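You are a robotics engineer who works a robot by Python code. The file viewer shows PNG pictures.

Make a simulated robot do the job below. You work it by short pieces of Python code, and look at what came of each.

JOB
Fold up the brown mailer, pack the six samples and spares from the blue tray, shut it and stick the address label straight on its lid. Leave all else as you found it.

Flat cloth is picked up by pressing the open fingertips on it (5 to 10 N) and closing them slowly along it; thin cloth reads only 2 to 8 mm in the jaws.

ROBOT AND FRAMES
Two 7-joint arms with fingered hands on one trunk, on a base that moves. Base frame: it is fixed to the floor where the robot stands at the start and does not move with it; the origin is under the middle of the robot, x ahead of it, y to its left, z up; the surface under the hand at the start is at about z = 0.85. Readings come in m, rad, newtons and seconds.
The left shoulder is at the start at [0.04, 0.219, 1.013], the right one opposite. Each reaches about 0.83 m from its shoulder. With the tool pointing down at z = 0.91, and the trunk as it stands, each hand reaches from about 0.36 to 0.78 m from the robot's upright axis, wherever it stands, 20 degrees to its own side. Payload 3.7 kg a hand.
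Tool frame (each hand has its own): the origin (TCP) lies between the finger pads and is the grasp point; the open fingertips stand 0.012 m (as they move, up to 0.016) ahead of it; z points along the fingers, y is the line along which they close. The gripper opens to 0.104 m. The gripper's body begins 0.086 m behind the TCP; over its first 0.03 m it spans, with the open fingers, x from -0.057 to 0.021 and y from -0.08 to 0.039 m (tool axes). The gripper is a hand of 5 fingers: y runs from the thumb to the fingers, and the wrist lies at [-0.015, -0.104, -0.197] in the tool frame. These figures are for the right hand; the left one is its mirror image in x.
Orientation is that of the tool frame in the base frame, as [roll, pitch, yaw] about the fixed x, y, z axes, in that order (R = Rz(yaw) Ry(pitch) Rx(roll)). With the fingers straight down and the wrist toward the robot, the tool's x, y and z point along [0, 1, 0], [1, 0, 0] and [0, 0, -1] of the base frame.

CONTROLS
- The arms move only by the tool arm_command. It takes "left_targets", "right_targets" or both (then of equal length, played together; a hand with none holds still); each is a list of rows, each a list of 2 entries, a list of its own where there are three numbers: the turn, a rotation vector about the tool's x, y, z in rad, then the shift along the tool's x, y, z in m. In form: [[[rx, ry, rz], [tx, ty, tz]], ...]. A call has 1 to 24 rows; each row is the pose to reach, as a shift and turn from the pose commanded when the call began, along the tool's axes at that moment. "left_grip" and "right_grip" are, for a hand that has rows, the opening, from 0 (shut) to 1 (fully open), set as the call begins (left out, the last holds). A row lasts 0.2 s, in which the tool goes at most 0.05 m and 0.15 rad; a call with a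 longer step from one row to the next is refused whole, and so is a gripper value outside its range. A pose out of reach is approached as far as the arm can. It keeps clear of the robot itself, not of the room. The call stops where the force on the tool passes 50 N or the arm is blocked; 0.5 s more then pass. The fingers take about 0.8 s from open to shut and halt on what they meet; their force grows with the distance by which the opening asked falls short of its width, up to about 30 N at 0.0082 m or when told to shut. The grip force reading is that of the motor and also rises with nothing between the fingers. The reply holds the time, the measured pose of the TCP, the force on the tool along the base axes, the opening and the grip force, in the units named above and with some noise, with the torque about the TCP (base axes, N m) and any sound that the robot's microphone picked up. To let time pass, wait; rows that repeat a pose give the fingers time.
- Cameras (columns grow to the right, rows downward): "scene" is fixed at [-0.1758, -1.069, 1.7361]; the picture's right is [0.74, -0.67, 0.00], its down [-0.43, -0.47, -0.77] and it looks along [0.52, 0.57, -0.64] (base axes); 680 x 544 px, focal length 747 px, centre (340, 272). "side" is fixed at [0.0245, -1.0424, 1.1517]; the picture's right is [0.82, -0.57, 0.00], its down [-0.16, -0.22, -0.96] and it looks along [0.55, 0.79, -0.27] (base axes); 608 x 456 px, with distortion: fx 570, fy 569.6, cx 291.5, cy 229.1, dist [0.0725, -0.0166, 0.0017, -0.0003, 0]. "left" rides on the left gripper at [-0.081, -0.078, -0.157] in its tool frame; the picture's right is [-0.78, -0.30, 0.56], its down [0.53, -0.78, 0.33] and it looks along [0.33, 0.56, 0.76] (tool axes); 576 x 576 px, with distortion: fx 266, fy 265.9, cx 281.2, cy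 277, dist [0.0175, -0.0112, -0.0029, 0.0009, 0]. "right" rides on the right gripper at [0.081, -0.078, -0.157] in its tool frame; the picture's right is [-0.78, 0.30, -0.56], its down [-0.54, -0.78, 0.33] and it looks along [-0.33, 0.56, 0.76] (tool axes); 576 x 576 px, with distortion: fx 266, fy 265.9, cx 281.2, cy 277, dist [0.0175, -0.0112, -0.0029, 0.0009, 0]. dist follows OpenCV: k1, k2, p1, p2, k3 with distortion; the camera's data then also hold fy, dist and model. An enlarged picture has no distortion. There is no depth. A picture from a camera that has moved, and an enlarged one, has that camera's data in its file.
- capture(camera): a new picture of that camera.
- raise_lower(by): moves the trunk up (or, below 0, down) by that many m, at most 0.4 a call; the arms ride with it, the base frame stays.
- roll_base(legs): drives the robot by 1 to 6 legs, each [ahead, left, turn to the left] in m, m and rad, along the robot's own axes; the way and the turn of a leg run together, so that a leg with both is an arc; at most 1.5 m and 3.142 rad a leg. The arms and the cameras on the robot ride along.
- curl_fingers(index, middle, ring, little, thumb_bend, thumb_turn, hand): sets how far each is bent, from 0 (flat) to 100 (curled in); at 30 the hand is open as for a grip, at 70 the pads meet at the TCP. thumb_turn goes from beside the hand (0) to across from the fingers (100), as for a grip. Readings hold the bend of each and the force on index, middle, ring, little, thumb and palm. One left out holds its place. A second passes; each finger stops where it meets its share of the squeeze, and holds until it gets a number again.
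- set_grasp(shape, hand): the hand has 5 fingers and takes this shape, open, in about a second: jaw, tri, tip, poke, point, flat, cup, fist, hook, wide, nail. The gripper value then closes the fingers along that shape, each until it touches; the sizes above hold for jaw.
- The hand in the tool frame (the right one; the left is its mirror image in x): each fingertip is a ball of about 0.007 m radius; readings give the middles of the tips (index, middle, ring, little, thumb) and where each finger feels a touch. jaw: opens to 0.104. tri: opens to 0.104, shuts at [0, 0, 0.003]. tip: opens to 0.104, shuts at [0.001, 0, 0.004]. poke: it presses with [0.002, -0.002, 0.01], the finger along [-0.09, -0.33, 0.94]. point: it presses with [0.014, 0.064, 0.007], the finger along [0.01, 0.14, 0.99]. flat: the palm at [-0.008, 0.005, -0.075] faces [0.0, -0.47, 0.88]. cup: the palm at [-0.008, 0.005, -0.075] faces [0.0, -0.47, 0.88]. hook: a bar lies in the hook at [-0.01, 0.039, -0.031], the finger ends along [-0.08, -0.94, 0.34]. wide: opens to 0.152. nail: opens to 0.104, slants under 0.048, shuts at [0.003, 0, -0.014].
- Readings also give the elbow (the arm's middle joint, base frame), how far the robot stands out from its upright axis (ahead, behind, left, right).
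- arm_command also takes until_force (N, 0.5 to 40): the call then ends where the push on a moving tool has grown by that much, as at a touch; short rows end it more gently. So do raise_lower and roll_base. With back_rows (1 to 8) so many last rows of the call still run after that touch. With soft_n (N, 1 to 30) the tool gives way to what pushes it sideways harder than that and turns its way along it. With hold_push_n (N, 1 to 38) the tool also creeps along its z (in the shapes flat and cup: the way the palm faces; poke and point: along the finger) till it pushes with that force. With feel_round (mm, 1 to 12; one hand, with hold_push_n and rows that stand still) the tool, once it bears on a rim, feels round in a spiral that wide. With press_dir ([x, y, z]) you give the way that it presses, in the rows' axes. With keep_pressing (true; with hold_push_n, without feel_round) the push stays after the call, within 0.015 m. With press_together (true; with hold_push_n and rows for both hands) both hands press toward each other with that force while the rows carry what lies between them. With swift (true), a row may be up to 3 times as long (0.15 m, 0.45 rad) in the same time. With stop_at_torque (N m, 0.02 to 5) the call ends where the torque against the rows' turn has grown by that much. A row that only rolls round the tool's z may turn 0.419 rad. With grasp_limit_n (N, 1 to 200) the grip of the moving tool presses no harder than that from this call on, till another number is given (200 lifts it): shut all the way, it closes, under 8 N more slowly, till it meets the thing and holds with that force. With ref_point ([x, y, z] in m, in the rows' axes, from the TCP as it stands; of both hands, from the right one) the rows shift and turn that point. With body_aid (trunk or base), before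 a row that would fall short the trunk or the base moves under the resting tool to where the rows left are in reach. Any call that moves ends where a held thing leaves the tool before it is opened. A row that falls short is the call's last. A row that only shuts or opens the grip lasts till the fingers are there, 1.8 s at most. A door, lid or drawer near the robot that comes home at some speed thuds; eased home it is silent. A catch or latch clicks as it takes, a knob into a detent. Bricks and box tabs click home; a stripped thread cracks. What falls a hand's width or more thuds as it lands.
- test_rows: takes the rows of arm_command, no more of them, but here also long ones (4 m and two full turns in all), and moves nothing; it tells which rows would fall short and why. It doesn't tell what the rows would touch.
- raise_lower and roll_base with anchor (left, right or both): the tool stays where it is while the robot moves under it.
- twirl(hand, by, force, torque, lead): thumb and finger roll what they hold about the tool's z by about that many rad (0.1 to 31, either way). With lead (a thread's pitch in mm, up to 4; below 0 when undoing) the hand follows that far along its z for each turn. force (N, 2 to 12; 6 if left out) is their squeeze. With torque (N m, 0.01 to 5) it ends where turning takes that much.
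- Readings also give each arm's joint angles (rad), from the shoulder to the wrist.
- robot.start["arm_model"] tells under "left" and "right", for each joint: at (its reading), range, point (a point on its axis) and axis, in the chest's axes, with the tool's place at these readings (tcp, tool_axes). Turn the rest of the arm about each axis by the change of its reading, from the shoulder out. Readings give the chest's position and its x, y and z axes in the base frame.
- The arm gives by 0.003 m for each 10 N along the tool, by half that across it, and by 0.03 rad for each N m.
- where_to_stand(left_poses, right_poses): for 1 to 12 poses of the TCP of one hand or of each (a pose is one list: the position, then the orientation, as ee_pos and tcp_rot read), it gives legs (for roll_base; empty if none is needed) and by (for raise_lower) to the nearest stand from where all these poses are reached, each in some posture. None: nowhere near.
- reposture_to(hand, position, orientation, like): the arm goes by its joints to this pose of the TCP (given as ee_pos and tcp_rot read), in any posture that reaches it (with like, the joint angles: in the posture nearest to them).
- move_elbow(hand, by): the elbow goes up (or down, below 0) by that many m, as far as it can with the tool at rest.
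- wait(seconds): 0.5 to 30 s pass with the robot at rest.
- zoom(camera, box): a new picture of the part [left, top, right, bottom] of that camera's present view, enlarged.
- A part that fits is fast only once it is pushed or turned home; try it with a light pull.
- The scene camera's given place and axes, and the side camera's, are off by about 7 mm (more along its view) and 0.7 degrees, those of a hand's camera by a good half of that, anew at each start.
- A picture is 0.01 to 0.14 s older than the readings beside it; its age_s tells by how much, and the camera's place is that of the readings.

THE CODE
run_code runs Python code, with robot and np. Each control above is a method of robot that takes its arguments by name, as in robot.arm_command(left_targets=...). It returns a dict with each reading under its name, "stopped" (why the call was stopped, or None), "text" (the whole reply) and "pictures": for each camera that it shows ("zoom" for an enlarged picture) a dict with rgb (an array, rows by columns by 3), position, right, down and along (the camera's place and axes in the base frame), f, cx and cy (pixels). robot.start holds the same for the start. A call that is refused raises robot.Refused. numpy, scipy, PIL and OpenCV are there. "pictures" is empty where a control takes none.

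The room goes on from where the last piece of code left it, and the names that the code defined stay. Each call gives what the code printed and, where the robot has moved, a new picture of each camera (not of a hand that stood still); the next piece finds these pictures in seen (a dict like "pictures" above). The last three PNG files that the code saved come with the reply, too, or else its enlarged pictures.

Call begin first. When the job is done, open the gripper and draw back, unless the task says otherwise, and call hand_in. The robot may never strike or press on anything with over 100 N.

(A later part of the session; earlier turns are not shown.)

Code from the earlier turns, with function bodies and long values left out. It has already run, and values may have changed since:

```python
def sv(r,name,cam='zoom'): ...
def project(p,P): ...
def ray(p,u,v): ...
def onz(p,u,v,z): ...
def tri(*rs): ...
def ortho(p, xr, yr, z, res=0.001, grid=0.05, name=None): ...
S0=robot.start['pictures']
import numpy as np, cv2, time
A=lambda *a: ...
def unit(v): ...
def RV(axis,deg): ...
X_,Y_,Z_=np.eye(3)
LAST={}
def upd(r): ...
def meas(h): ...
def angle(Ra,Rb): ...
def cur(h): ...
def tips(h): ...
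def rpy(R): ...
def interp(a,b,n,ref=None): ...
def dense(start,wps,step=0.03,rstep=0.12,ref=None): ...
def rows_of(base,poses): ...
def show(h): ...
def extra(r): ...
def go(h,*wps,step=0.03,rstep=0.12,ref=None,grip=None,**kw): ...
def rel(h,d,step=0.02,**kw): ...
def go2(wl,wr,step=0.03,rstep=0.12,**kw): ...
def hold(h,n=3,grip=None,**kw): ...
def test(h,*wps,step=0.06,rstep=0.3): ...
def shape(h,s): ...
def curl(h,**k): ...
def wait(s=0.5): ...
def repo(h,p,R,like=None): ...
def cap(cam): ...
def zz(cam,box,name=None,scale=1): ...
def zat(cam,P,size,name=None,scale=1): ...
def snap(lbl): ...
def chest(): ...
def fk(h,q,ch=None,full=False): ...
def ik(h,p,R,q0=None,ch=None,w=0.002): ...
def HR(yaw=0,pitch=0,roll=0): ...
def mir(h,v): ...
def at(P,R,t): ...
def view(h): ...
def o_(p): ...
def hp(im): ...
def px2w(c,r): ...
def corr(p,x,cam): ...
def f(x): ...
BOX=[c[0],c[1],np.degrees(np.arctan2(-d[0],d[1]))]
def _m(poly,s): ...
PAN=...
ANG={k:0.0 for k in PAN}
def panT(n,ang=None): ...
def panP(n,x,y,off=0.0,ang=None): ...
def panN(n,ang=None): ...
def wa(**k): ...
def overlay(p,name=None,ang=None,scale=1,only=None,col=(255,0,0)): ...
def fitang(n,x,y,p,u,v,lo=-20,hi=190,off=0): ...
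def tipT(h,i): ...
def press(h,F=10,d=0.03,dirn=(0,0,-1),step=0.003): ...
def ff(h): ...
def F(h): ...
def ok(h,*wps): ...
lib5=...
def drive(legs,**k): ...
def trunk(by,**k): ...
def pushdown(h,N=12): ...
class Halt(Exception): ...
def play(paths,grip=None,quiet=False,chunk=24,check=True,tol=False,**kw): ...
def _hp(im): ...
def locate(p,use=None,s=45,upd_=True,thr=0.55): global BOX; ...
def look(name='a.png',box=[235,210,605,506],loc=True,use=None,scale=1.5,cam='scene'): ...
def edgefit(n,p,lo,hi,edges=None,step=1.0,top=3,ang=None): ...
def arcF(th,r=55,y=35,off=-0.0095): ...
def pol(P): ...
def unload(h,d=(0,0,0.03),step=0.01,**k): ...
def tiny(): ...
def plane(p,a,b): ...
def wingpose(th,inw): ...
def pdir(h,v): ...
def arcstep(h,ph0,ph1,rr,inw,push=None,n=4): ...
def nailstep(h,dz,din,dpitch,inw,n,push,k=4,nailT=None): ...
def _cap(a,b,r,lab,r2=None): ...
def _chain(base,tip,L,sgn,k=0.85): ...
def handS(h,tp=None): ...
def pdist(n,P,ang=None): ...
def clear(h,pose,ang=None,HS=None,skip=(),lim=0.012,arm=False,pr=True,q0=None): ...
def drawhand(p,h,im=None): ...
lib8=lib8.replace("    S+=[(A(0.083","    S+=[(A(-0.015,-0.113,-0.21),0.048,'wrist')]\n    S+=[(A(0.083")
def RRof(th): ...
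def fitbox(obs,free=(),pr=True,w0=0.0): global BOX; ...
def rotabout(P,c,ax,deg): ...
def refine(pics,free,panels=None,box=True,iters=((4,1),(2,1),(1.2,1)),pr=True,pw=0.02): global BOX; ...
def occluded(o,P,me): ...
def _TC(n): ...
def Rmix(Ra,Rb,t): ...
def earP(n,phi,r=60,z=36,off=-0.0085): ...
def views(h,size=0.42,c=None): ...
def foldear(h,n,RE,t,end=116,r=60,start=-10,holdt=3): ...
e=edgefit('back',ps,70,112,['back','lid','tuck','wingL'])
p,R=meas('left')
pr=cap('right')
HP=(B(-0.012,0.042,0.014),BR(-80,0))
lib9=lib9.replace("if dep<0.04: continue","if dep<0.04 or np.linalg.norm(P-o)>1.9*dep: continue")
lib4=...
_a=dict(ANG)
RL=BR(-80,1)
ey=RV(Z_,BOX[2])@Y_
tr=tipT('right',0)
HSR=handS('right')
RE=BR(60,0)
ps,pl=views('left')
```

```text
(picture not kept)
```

```python
def foldear(h,n,RE,t,phis,r=58,z=40,holdt=3,back=True):
    sy=1 if n[2]=='L' else -1; ey=RV(Z_,BOX[2])@Y_; o='left' if h=='right' else 'right'
    for p0,p1 in zip(phis[:-1],phis[1:]):
        q=go(h,*[at(earP(n,p_,r,z),RE,t) for p_ in np.linspace(p0,p1,4)[1:]],step=0.006,until_force=4)
        print(p1,F(h),ff(h)[0],((toB(tips(h)[0])-toB(earP(n,p1,r,z)))*1000).round(0),'| other',F(o),LAST['chest position'][2],q['stopped'] or '')
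        if q['stopped']: return False
    wait(holdt); return True
RE=BR(65,12)
for phi in (-10,20,60,90,116): print(phi,end=' '); clear('right',at(earP('feR',phi,58,40),RE,tr),wa(feR=max(0,phi)),HSR)
go('right',at(B(-0.04,-0.25,0.11),RE,tr),at(B(-0.105,-0.20,0.11),RE,tr),at(earP('feR',-12,58,40),RE,tr),step=0.025)
foldear('right','feR',RE,tr,[-12,8,25,45,65,85,100,115])
ps,pl=views('left'); pr=cap('right'); e=edgefit('feR',pl,60,125); print(e); ANG['feR']=e[0][0]
refine([ps,pl,pr],['back','beR','front','feR'],iters=((6,1),(3,1),(2,1))); overlay(pl,'a.png',scale=1.3);
```

```text
-10 [(8, 'feR', 'index')] 
20 [(-3, 'feR', 'index')] 
60 [(-3, 'feR', 'index')] 
90 [(-3, 'feR', 'index')] 
116 [(-3, 'feR', 'index')] 
8 [-0.2 -0.5 -0.7] 0.5 [-0. -2. -0.] | other [-1.4  4.2 18.1] 1.1686 
  >> stopped in row 3 (right hand): the force on the tool changed by as much as was asked; the commanded pose now lies on the row's line, as far along as the tool got 
25 [-1.6 -2.   1. ] 2.4 [-8. -4. -2.] | other [-0.5  4.5 18.5] 1.1686 stopped in row 3 (right hand): the force on the tool changed by as much as was asked; the commanded pose now lies on the row's line, as far along as the tool got
[(92.0, 48.7), (120.0, 34.7), (67.0, 33.6)]
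BOX [ 0.4674 -0.5357 18.6738] {'back': 80.8, 'beR': 76.9, 'front': 95.2, 'feR': 94.1} n 566 med 0.88
at 497 s; pictures: scene, right, side, a.png
```

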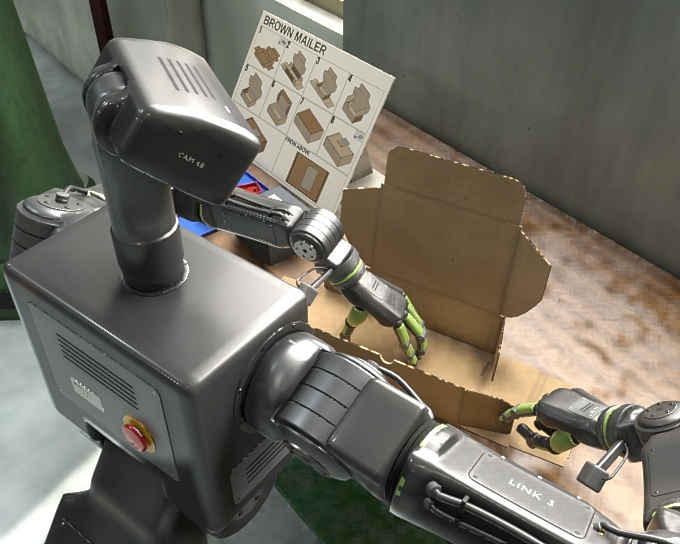

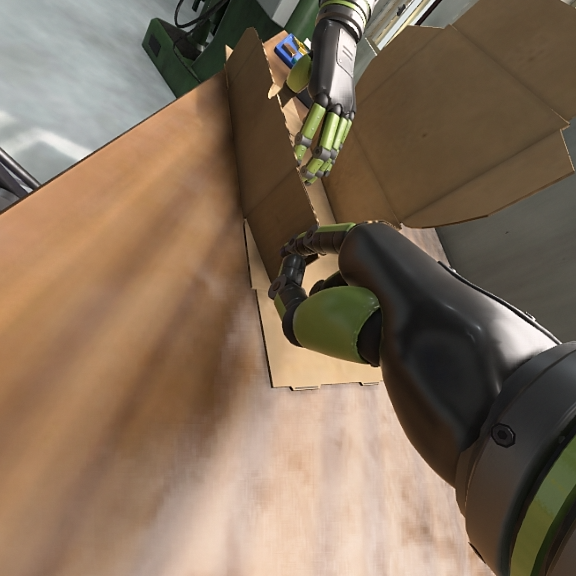

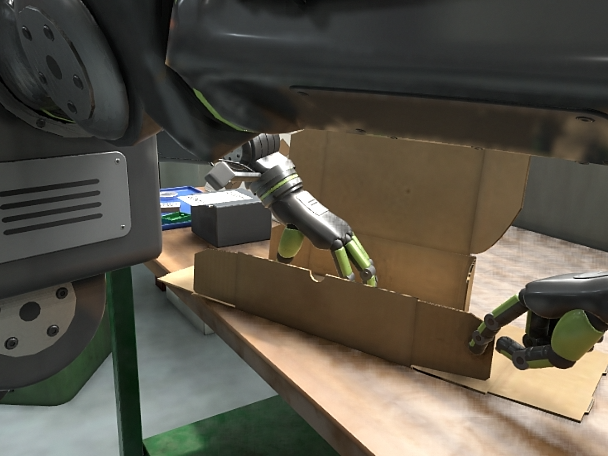

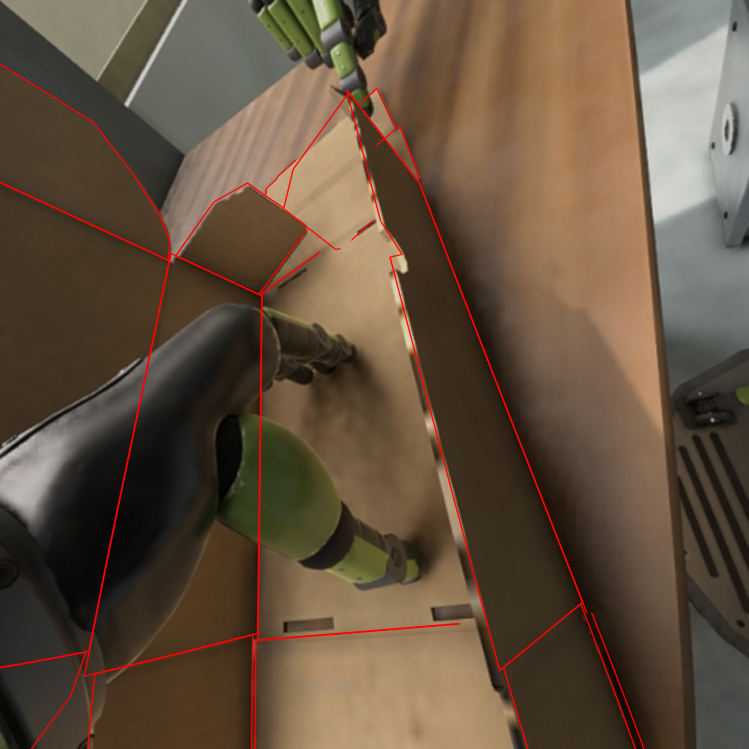

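```python
ANG['feR']=12; ANG['front']=97
pq=zat('side',B(-0.08,-0.15,0.03),0.25)
refine([pq,pl,pr],['front','feR'],box=False,iters=((8,1),(4,1),(2,1))); overlay(pq,'a.png',scale=1.5)
go('right',at(earP('feR',-14,58,40),RE,tr),step=0.006); wait(0.5)
pq=zat('side',B(-0.08,-0.15,0.03),0.25); pl=cap('left'); pr=cap('right'); ANG['feR']=3
refine([pq,pl,pr],['front','feR'],box=False,iters=((8,1),(4,1),(2,1))); overlay(pq,'b.png',scale=1.5);
```

```text
BOX [ 0.4674 -0.5357 18.6738] {'front': 94.9, 'feR': 12.7} n 429 med 0.86
BOX [ 0.4674 -0.5357 18.6738] {'front': 94.5, 'feR': 4.9} n 414 med 1.07
at 503 s; pictures: scene, right, side, a.png, b.png
```

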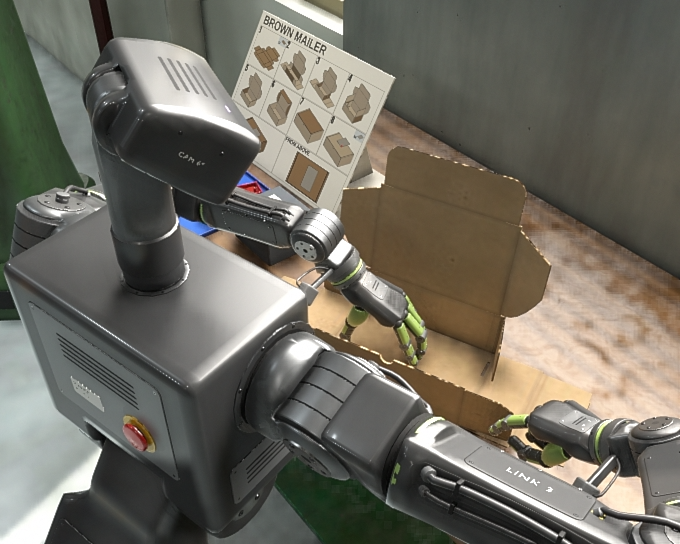

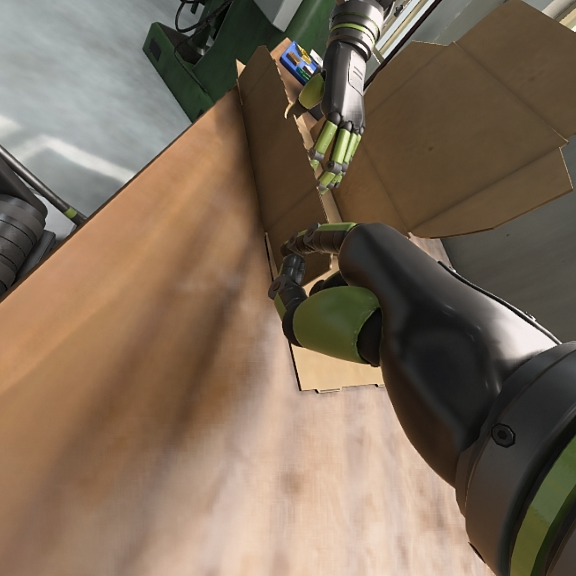

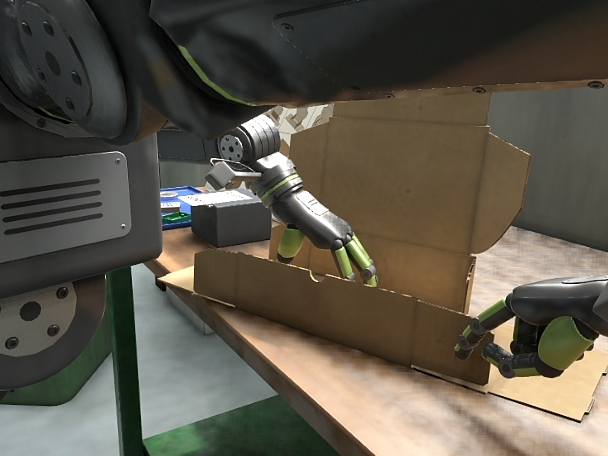

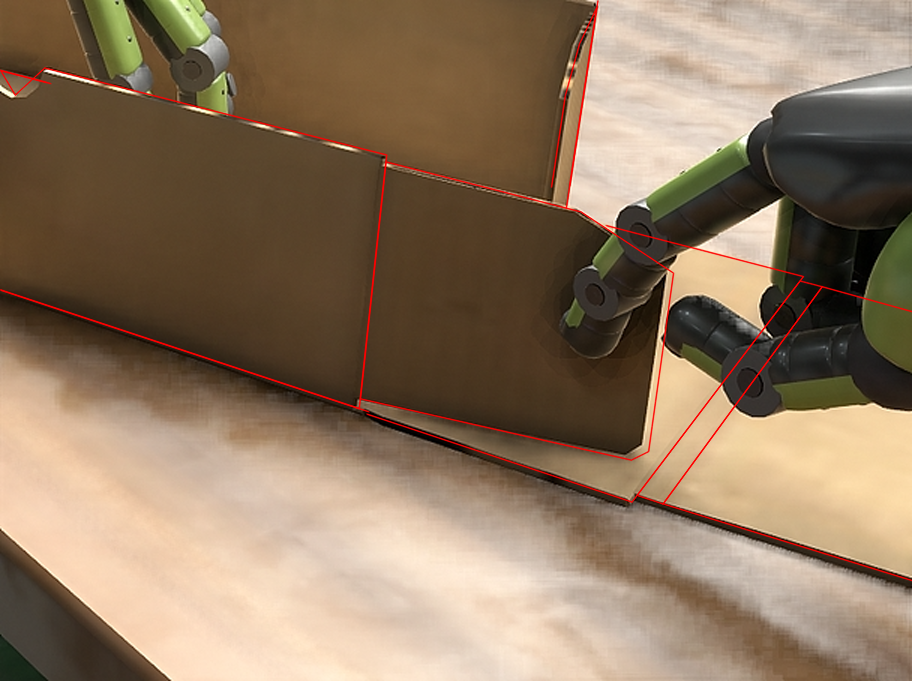

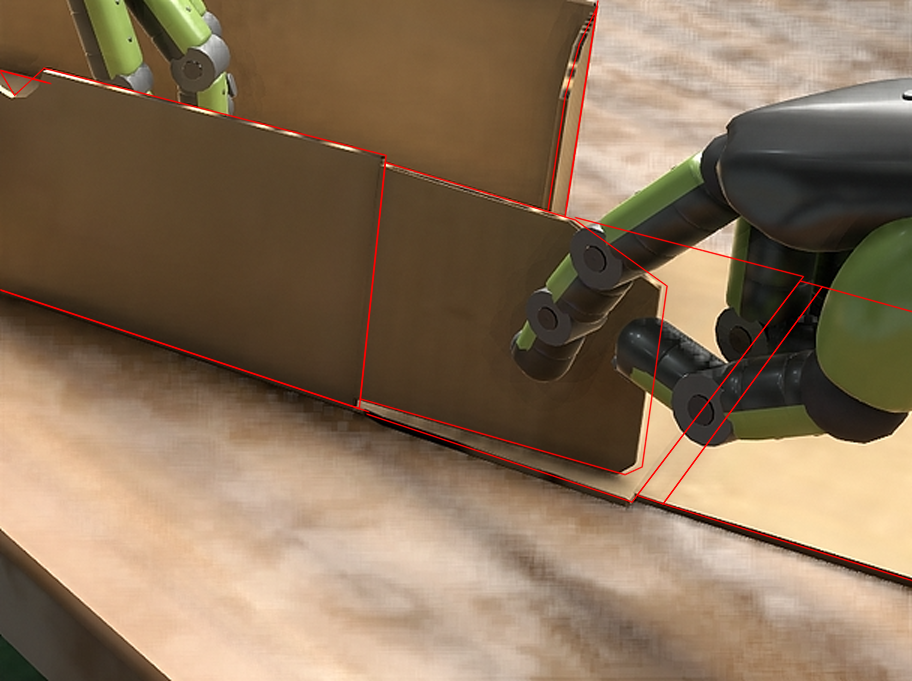

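```python
for n_ in ('feL','feR','beL','beR'):
    PAN[n_]=PAN[n_][:3]+([(x,np.sign(y)*min(abs(y),198.3) if abs(y)>197 else (y if abs(y)<190 else np.sign(y)*194.5)) for x,y in PAN[n_][3]],)
tr=tipT('right',0); RW=BR(80,0)
def wallin(th,y=-95,r=66): return panP('front',-81.5-r,y,0.0088,wa(front=th))
clear('right',at(wallin(95),RW,tr),arm=True); clear('right',at(wallin(86),RW,tr),wa(front=86))
go('right',at(B(-0.105,-0.19,0.11),RE,tr),at(wallin(110)+Z_*0.045,RW,tr),at(wallin(106),RW,tr),step=0.02)
go('right',at(wallin(96),RW,tr),at(wallin(85),RW,tr),step=0.003,until_force=4); print(F('right'),ff('right'))
pq=zat('side',B(-0.08,-0.15,0.03),0.25); ANG['front']=87; refine([pq,cap('left')],['front','feR'],box=False,iters=((8,1),(4,1),(2,1)))
go('right',at(wallin(104),RW,tr),at(wallin(106)+Z_*0.04,RW,tr),step=0.008)
pq=zat('side',B(-0.08,-0.15,0.03),0.25); refine([pq,cap('left')],['front','feR'],box=False,iters=((8,1),(4,1),(2,1))); overlay(pq,'b.png');
```

```text
[(1, 'front', 'index_tip'), (8, 'feR', 'thumb')] ikerr 0.0001 q [ 0.8   1.28 -0.87  2.    1.89 -1.23 -0.98]
[(1, 'front', 'index_tip'), (9, 'feR', 'thumb')] 
[ 0.2  0.6 -0.4] [0.5, 0.1, 0.1, 0.1, 0.0, 0.0]
BOX [ 0.4674 -0.5357 18.6738] {'front': 87.3, 'feR': 3.9} n 240 med 0.73
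BOX [ 0.4674 -0.5357 18.6738] {'front': 86.1, 'feR': 4.4} n 244 med 0.65
at 515 s; pictures: scene, right, side, b.png
```

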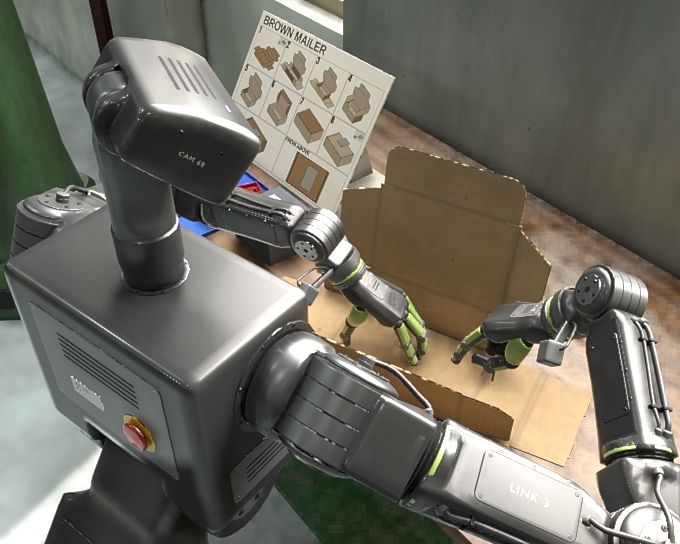

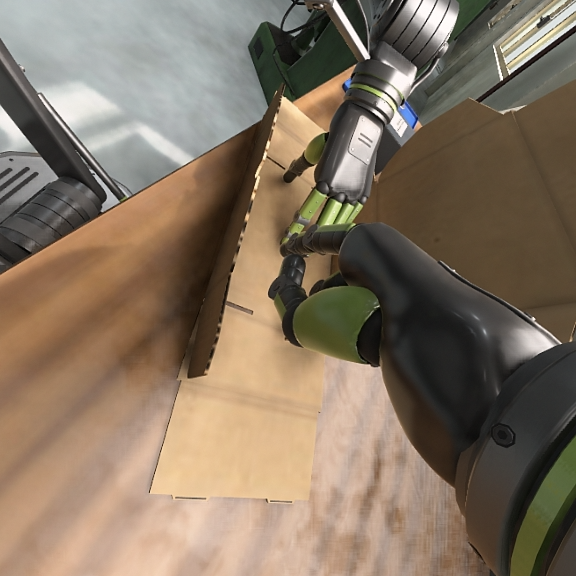

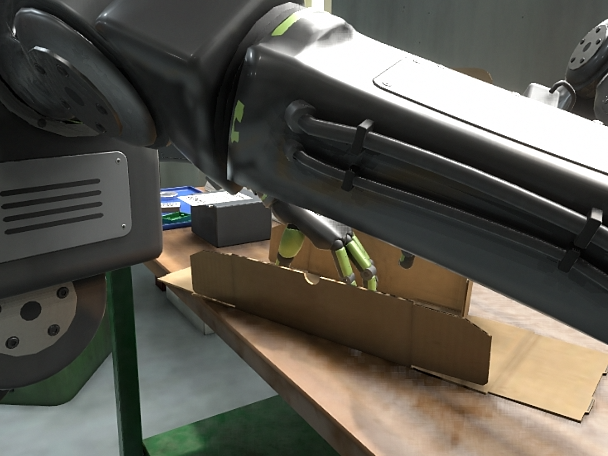

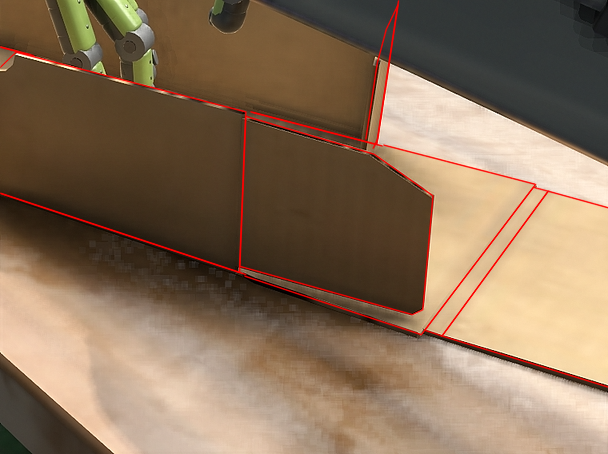

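```python
tr=tipT('right',0); RE=BR(65,12)
go('right',at(B(-0.11,-0.19,0.11),RE,tr),at(earP('feR',-12,56,28),RE,tr),step=0.025)
foldear('right','feR',RE,tr,[-12,8,25,45,65,85,100,116],r=56,z=28)
ps,pl=views('left'); pr=cap('right'); ANG['feR']=112
refine([ps,pl,pr],['back','beR','front','feR'],iters=((10,1),(6,1),(3,1),(2,1))); overlay(pl,'a.png',scale=1.3);
```

```text
8 [-0.9  0.3  0.1] 0.2 [ 1. -1. -0.] | other [-0.1  3.7 19. ] 1.1685 
25 [-0.3 -0.3 -0.3] 1.0 [ 1. -3.  0.] | other [-1.   3.3 17.4] 1.1685 
45 [ 0.  -1.  -0.7] 1.1 [ 0. -1.  2.] | other [-0.2  2.2 18.4] 1.1685 
65 [-0.3 -0.7  0.1] 1.4 [ 0. -0.  0.] | other [-0.3  2.5 17.6] 1.1685 
85 [ 0.3 -0.8  0.2] 0.8 [ 0. -3.  1.] | other [-0.5  2.2 17.8] 1.1685 
100 [ 1.1 -1.4 -0.4] 0.9 [ 1. -3.  1.] | other [-0.8  2.5 17.6] 1.1685 
116 [ 0.8 -0.8 -0.2] 0.6 [ 2. -1. -0.] | other [-1.6  2.4 17.8] 1.1685 
BOX [ 0.4674 -0.5348 18.6278] {'back': 80.9, 'beR': 76.3, 'front': 90.2, 'feR': 115.3} n 579 med 0.7
at 533 s; pictures: scene, right, side, a.png
```

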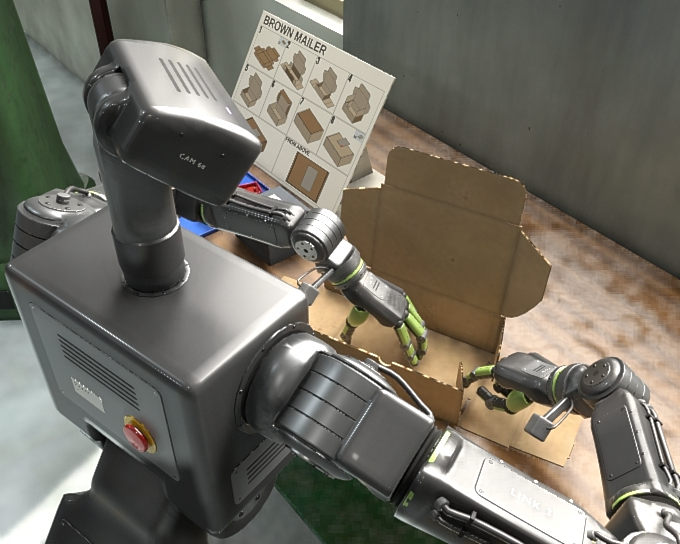

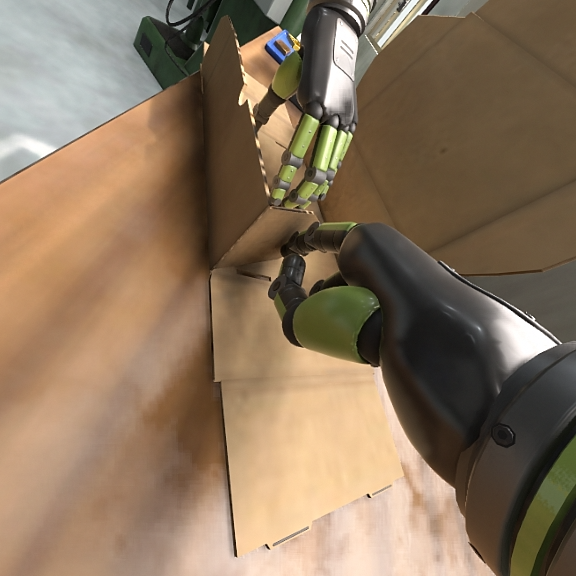

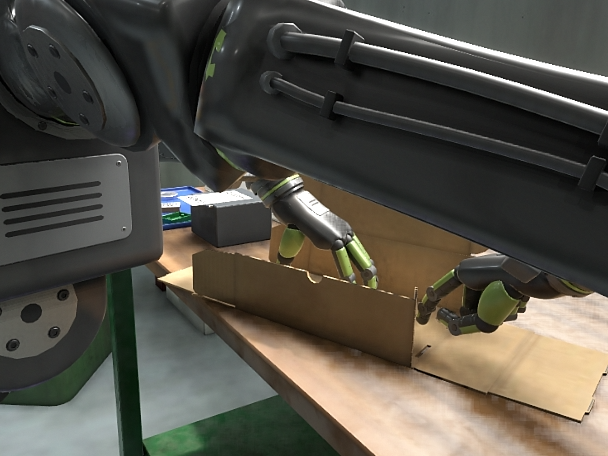

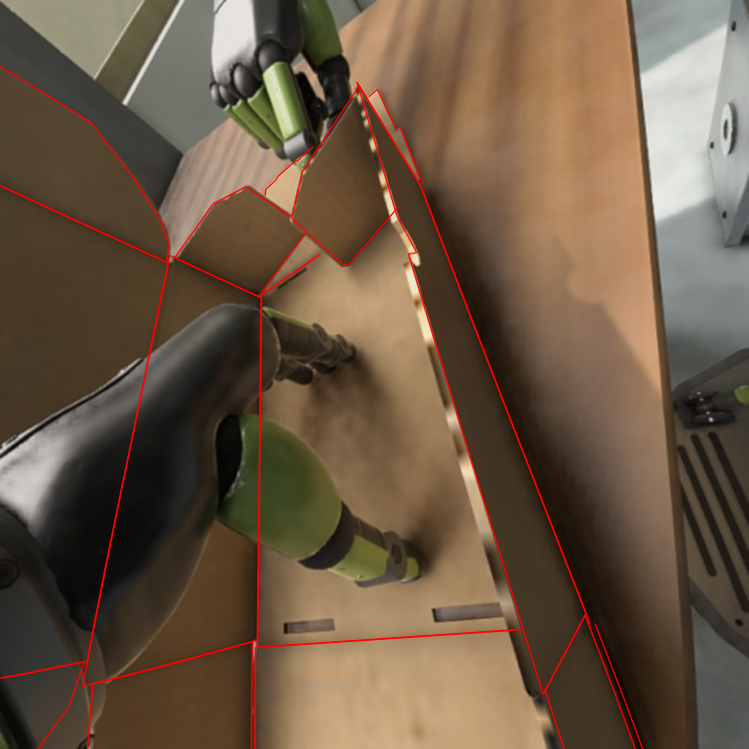

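```python
def release(h,n,RE,t,r,z,phis=(105,92,80,68)):
    go(h,*[at(earP(n,p_,r,z),RE,t) for p_ in phis],step=0.008,until_force=4)
release('right','feR',RE,tr,56,28)
ps,pl=views('left'); pr=cap('right'); e=edgefit('feR',pl,60,125); print(e); ANG['feR']=88
refine([ps,pl,pr],['back','beR','front','feR'],iters=((10,1),(6,1),(3,1),(2,1)))
RE=BR(85,12)
for phi in (60,90,116): print(phi,end=' '); clear('right',at(earP('beR',phi,56,28),RE,tr),wa(beR=max(76,phi)),arm=True)
go('right',at(B(0.0,-0.175,0.04),RE,tr),at(earP('beR',58,56,28),RE,tr),step=0.015)
foldear('right','beR',RE,tr,[58,80,100,116],r=56,z=28)
ps,pl=views('left'); pr=cap('right'); ANG['beR']=114
refine([ps,pl,pr],['back','beR','front','feR'],iters=((10,1),(6,1),(3,1),(2,1)))
release('right','beR',RE,tr,56,28)
ps,pl=views('left'); pr=cap('right'); ANG['beR']=88
refine([ps,pl,pr],['back','beR','front','feR'],iters=((10,1),(6,1),(3,1),(2,1))); overlay(pl,'a.png',scale=1.3);
```

```text
[(92.0, 70.0), (67.0, 43.8), (60.0, 41.2)]
BOX [ 0.4675 -0.5351 18.4839] {'back': 81.4, 'beR': 76.0, 'front': 90.0, 'feR': 86.2} n 643 med 0.76
60 [(11, 'beR', 'index')] ikerr 0.0001 q [ 0.9   0.91 -0.85  1.19  2.01 -1.51 -1.52]
90 [(-4, 'beR', 'index')] ikerr 0.0000 q [ 0.85  0.94 -0.84  1.34  2.01 -1.44 -1.44]
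116 [(-3, 'beR', 'index'), (-2, 'wingR', 'palm')] ikerr 0.0000 q [ 0.85  0.92 -0.86  1.4   1.99 -1.39 -1.38]
80 [-0.5  0.1 -0.1] 0.0 [ 1. -2. -2.] | other [-1.5  2.7 18.6] 1.1689 
100 [-0.5 -0.9  0.3] 0.2 [ 1. -1.  0.] | other [-1.1  2.2 19.2] 1.1689 
116 [-0.7 -0.7 -0.3] 0.7 [ 2. -2. -1.] | other [-0.6  1.6 19.5] 1.1689 
BOX [ 0.4675 -0.5351 18.698 ] {'back': 80.9, 'beR': 116.0, 'front': 91.4, 'feR': 86.0} n 676 med 0.88
BOX [ 0.4669 -0.5353 18.7227] {'back': 80.7, 'beR': 88.6, 'front': 92.1, 'feR': 86.4} n 707 med 0.86
at 554 s; pictures: scene, right, side, a.png
```

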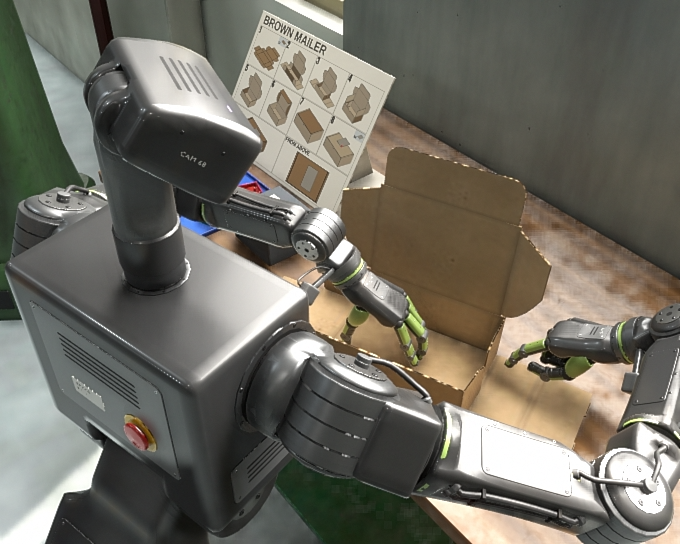

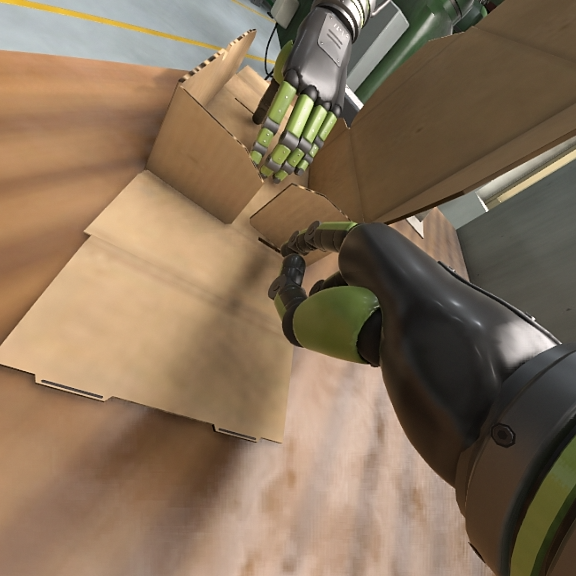

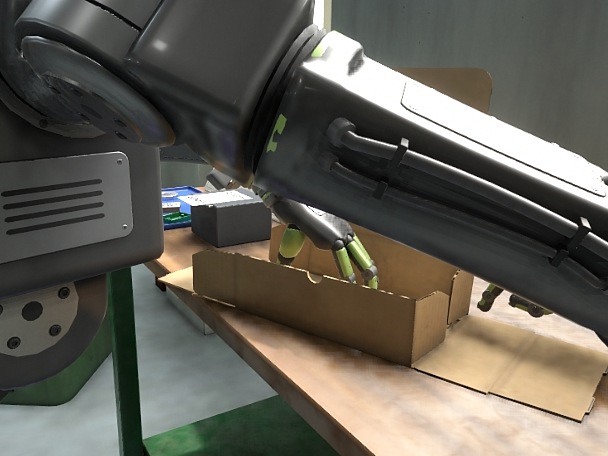

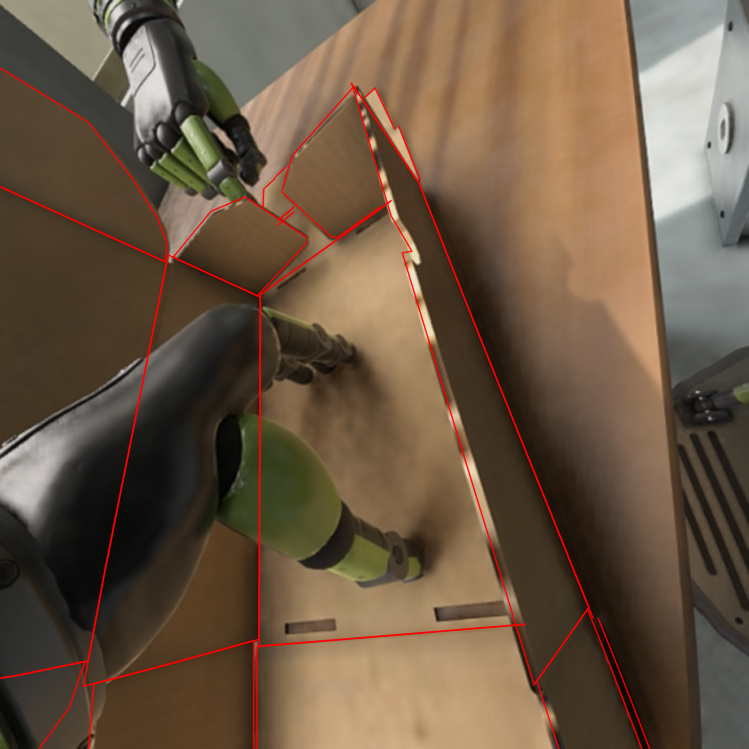

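```python
pl0=fixp(S0['left'],'left'); ps0=fixp(S0['scene'],'scene'); pd0=fixp(S0['side'],'side')
def zl(u,v): # pixel of the earlier left zoom [330,150,530,350] at 1.5x -> approx. via undistorted mapping not available; use raw
    return u,v
big=np.hstack([cv2.resize(S0['left']['rgb'][150:350,330:530],None,fx=3,fy=3,interpolation=cv2.INTER_CUBIC)])
save(big,'a.png')
zd=zz('side',[170,170,290,260],'b.png',1.5); zs=zz('scene',[210,170,335,270],'c.png',1.5)
```

```text
at 557 s; pictures: a.png, b.png, c.png
```

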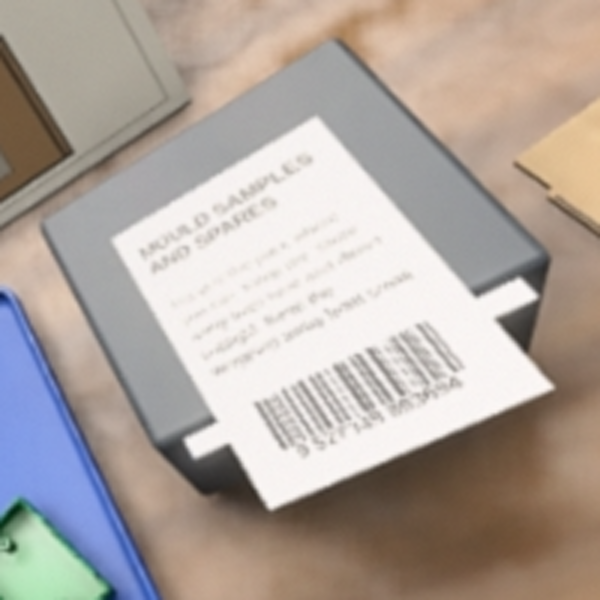

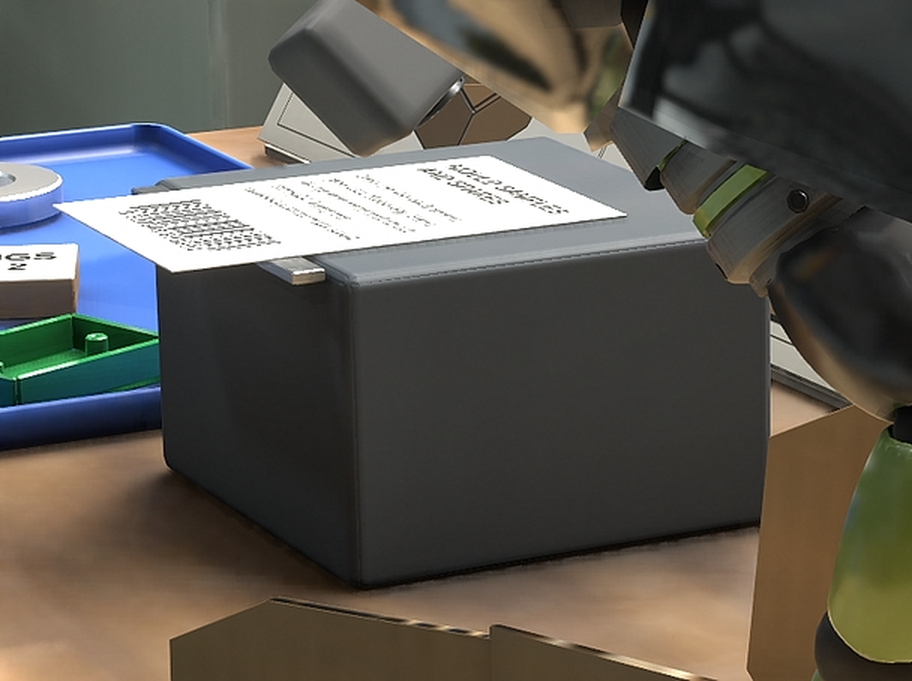

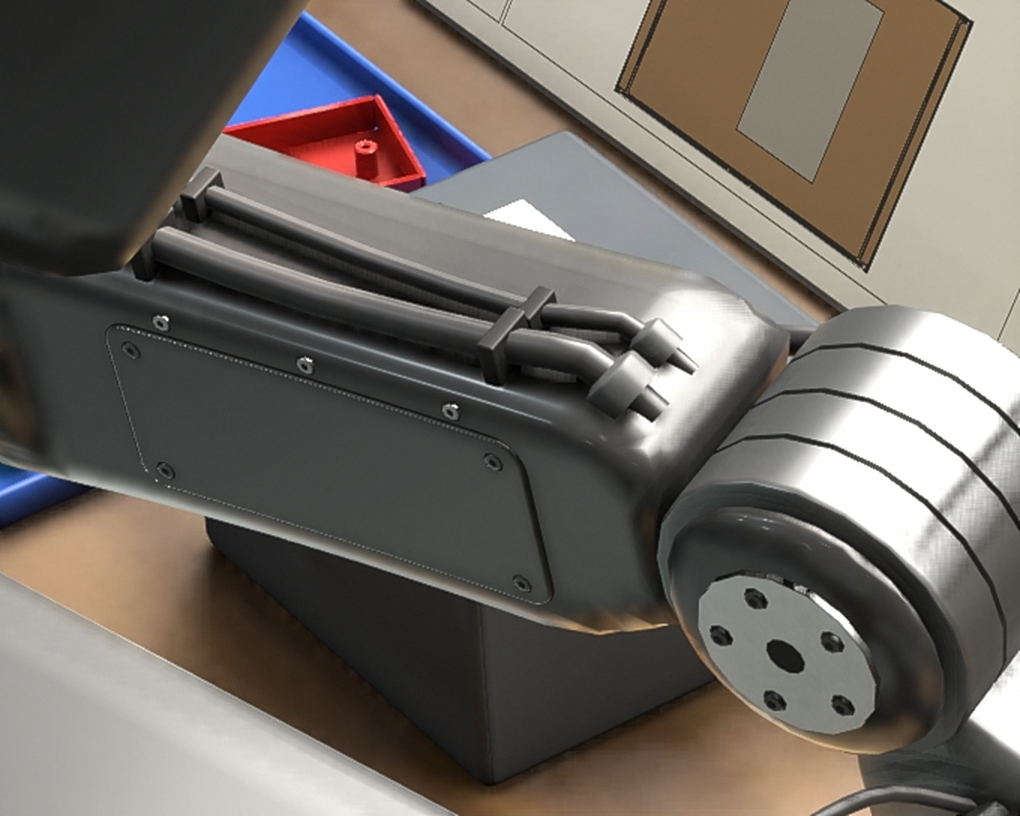

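```python
L_=lambda u,v: ray(pl0,330+(u+.5)/3-.5,150+(v+.5)/3-.5); D_=lambda u,v: ray(zd,(u+.5)/1.5-.5,(v+.5)/1.5-.5)
LAB={}
for nm,a_,b_ in (('FL',(271,511),(52,203)),('FR',(556,387),(170,272)),('BR',(319,115),(627,214)),('BL',(110,239),(489,155)),('dFR',(550,256),(355,282)),('dBL',(42,220),(545,136))):
    P,e=tri(L_(*a_),D_(*b_)); LAB[nm]=P; print(nm,P,np.round(e,4))
print(onz(pl0,330+338/3,150+38/3,LAB['dFR'][2]),onz(pl0,330+157/3,150+447/3,LAB['dFR'][2]))
print('card',tri(ray(ps0,333,220),ray(pd0,293,229))[0],tri(ray(ps0,393,76),ray(pd0,360,87))[0],onz(ps0,403,187,0.85))
OBST=[(A(0.448,-0.207,0.85),A(0.575,-0.075,0.925)),(A(0.41,-0.175,0.915),A(0.45,-0.085,0.925)),(A(0.63,-0.18,0.85),A(0.85,0.32,0.86)),(A(0.64,-0.17,0.85),A(0.85,0.32,1.15))]
lib8=lib8.replace("    out.sort()\n","    for j,(lo,hi) in enumerate(OBST):\n        d=np.linalg.norm(P-np.clip(P,lo,hi),axis=1)-r; i=int(np.argmin(d)); out.append((round(d[i]*1000),'obst%d'%j,lab[i]))\n    out.sort()\n"); open('lib8.py','w').write(lib8); exec(lib8)
tiny()
```

```text
FL [ 0.4228 -0.1059  0.9251] [0.0011 0.0011]
FR [ 0.4177 -0.1819  0.9244] [0.0007 0.0007]
BR [ 0.5314 -0.1901  0.9247] [0.0008 0.0008]
BL [ 0.5376 -0.1131  0.9243] [0.0008 0.0008]
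dFR [ 0.4511 -0.205   0.922 ] [0.0013 0.0013]
dBL [ 0.564  -0.0961  0.9234] [0.0003 0.0003]
[ 0.5541 -0.2115  0.922 ] [ 0.4571 -0.0873  0.922 ]
card [ 0.6349 -0.1718  0.8476] [ 0.7827 -0.1789  1.1125] [ 0.8232 -0.1858  0.85  ]
at 557 s; pictures: z.png
```

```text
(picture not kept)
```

```python
OBST[0]=(A(0.448,-0.213,0.85),A(0.566,-0.085,0.925)); OBST[1]=(A(0.415,-0.186,0.92),A(0.45,-0.103,0.926)); OBST[2]=(A(0.63,-0.188,0.85),A(0.85,0.32,0.86)); OBST[3]=(A(0.64,-0.18,0.85),A(0.85,0.32,1.15))
ey=RV(Z_,BOX[2])@Y_
p,R=cur('right'); go('right',(p-ey*0.05+Z_*0.04,R),(A(0.48,-0.90,1.02),HR(50)),step=0.03)
p,R=meas('left'); c0=B(0,0,0); c1=A(0.455,-0.595,0.85); dy=-15.0
P=[(c0+(c1-c0)*t+RV(Z_,dy*t)@(p-c0),RV(Z_,dy*t)@R) for t in np.linspace(0,1,16)[1:]]
hold('left',4,hold_push_n=10,press_dir=pdir('left',-Z_))
p,R=meas('left'); P=[(c0+(c1-c0)*t+RV(Z_,dy*t)@(p-c0),RV(Z_,dy*t)@R) for t in np.linspace(0,1,16)[1:]]
play({'left':P},hold_push_n=10,press_dir=pdir('left',-Z_)); show('left')
unload('left',(0,0,0.025),step=0.006); rel('left',(0,0,0.09))
BOX=[0.455,-0.593,4.5]
ps,pl=views('left'); refine([ps,pl],[],iters=((20,1),(12,1),(6,1)))
refine([ps,pl],['back','beR','front','feR'],iters=((6,1),(3,1),(2,1))); overlay(ps,'a.png',scale=1.3);
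```

```text
left p [ 0.4434 -0.5524  0.8628] rpy [178.4  -0.3  13.6] F [-0.2, 3.7, 9.7] gap 0.0935 ff [0.1, 6.2, 0.0, 0.0, 3.3, 0.0] q [ 1.17  0.33 -1.47  1.81  1.24 -0.95 -0.08]
BOX [ 0.4656 -0.6089  5.4628] {} n 369 med 2.76
BOX [ 0.4672 -0.6101  6.0955] {'back': 81.7, 'beR': 83.9, 'front': 89.8, 'feR': 78.0} n 290 med 1.22
at 569 s; pictures: scene, right, left, side, a.png
```

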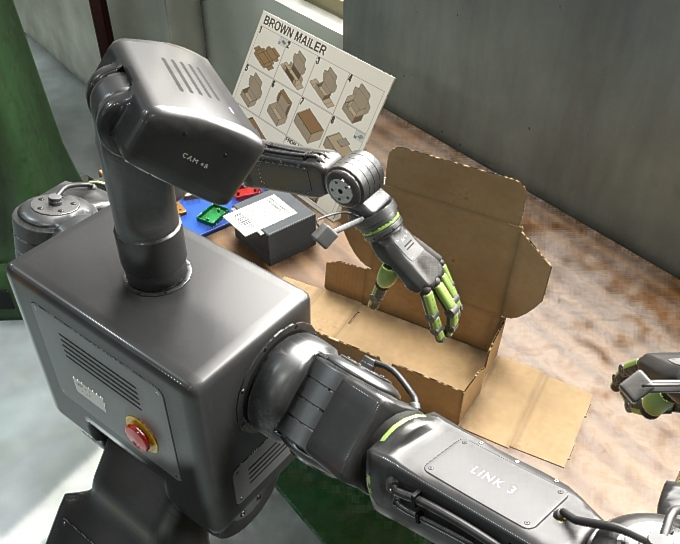

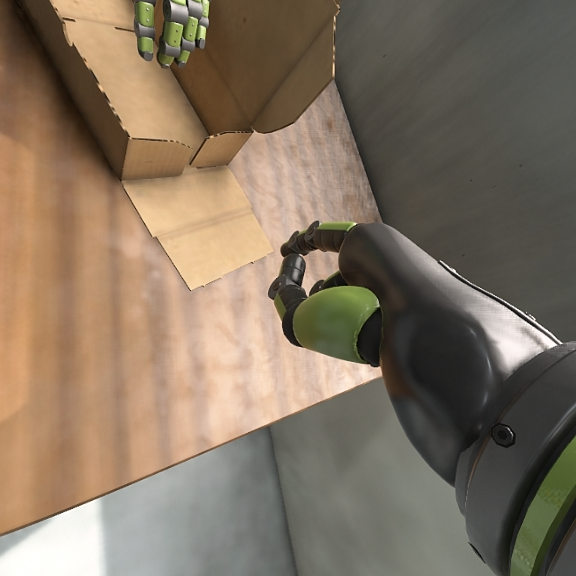

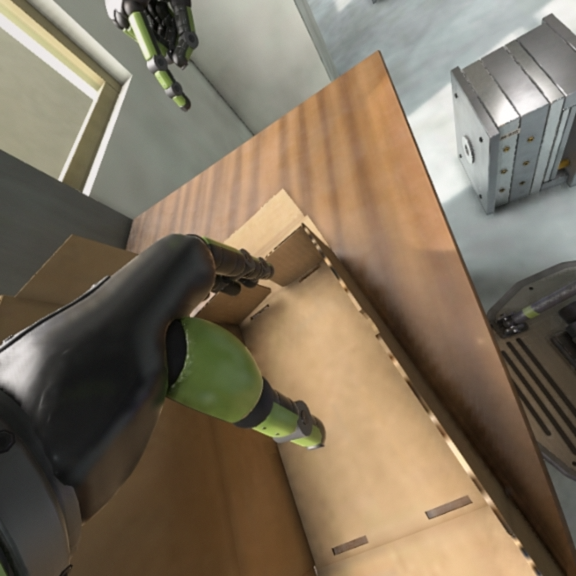

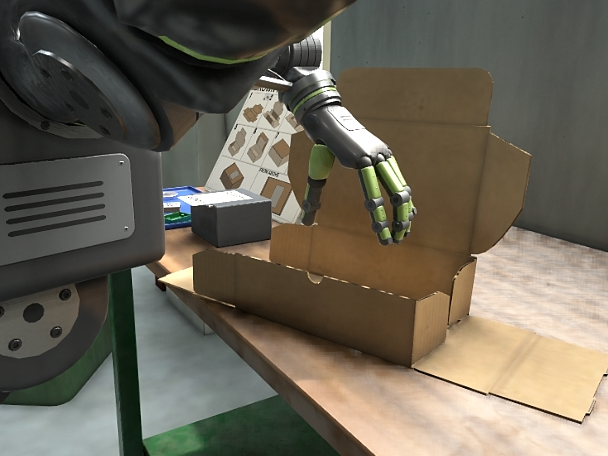

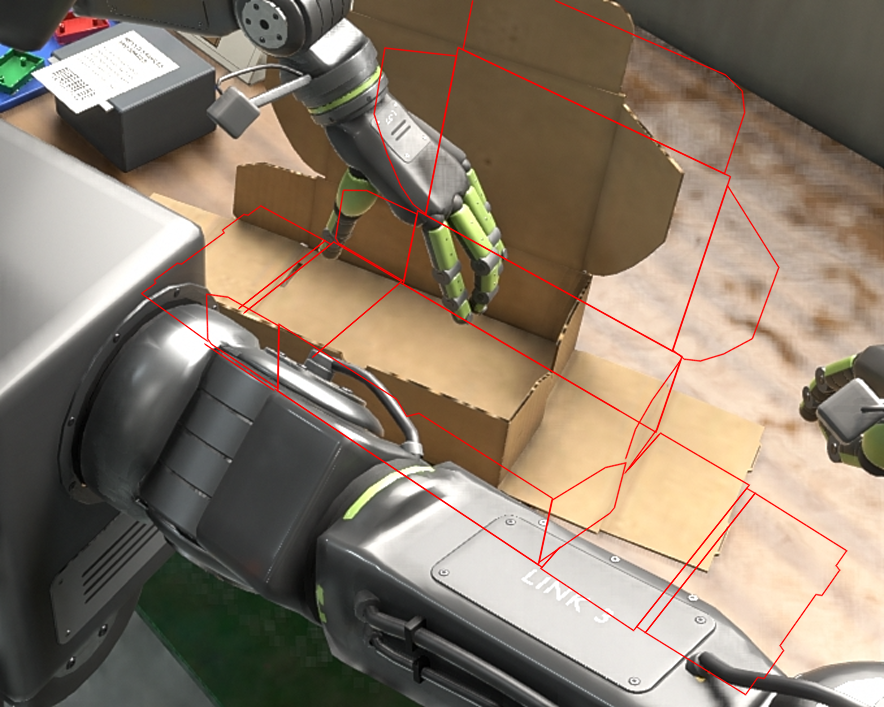

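```python
BOX=[0.4672,-0.5352,18.6]; ANG.update(back=81,beR=88.5,feR=86,front=90.5)
def goto(x,y,hd):
    x0,y0,h0=LAST['robot x, y, heading']; d=RV(Z_,-np.degrees(h0))@A(x-x0,y-y0,0); legs=[]
    if np.linalg.norm(d)>0.004: legs.append([d[0],d[1],0])
    if abs(np.radians(hd)-h0)>0.01: legs.append([0,0,np.radians(hd)-h0])
    return drive([[float(v) for v in l] for l in legs])
lib5+='\n'+'''def goto(x,y,hd):
    x0,y0,h0=LAST['robot x, y, heading']; d=RV(Z_,-np.degrees(h0))@A(x-x0,y-y0,0); legs=[]
    if np.linalg.norm(d)>0.004: legs.append([d[0],d[1],0])
    if abs(np.radians(hd)-h0)>0.01: legs.append([0,0,np.radians(hd)-h0])
    return drive([[float(v) for v in l] for l in legs])
'''; open('lib5.py','w').write(lib5)
rel('left',(0,0,0.03))
goto(-0.06,-0.58,3)
go('left',(B(-0.0815,0.04,0.13),BR(0)),step=0.03,grip=0.45)
ps,pl=views('left'); refine([ps,pl,cap('right')],['back','beR','front','feR'],iters=((6,1),(3,1),(2,1))); overlay(ps,'a.png',scale=1.3);
clear('left',(B(-0.0815,0.04,0.05),BR(0)),arm=True)
```

```text
base [-0.0568, -0.5823, 0.056] None 
BOX [ 0.4678 -0.5359 18.4146] {'back': 81.1, 'beR': 88.4, 'front': 90.3, 'feR': 86.2} n 751 med 0.76
[] ikerr 0.0000 q [ 1.37  0.37 -1.63  2.01  0.74 -1.75  1.87]
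at 576 s; pictures: scene, right, left, side, a.png
```

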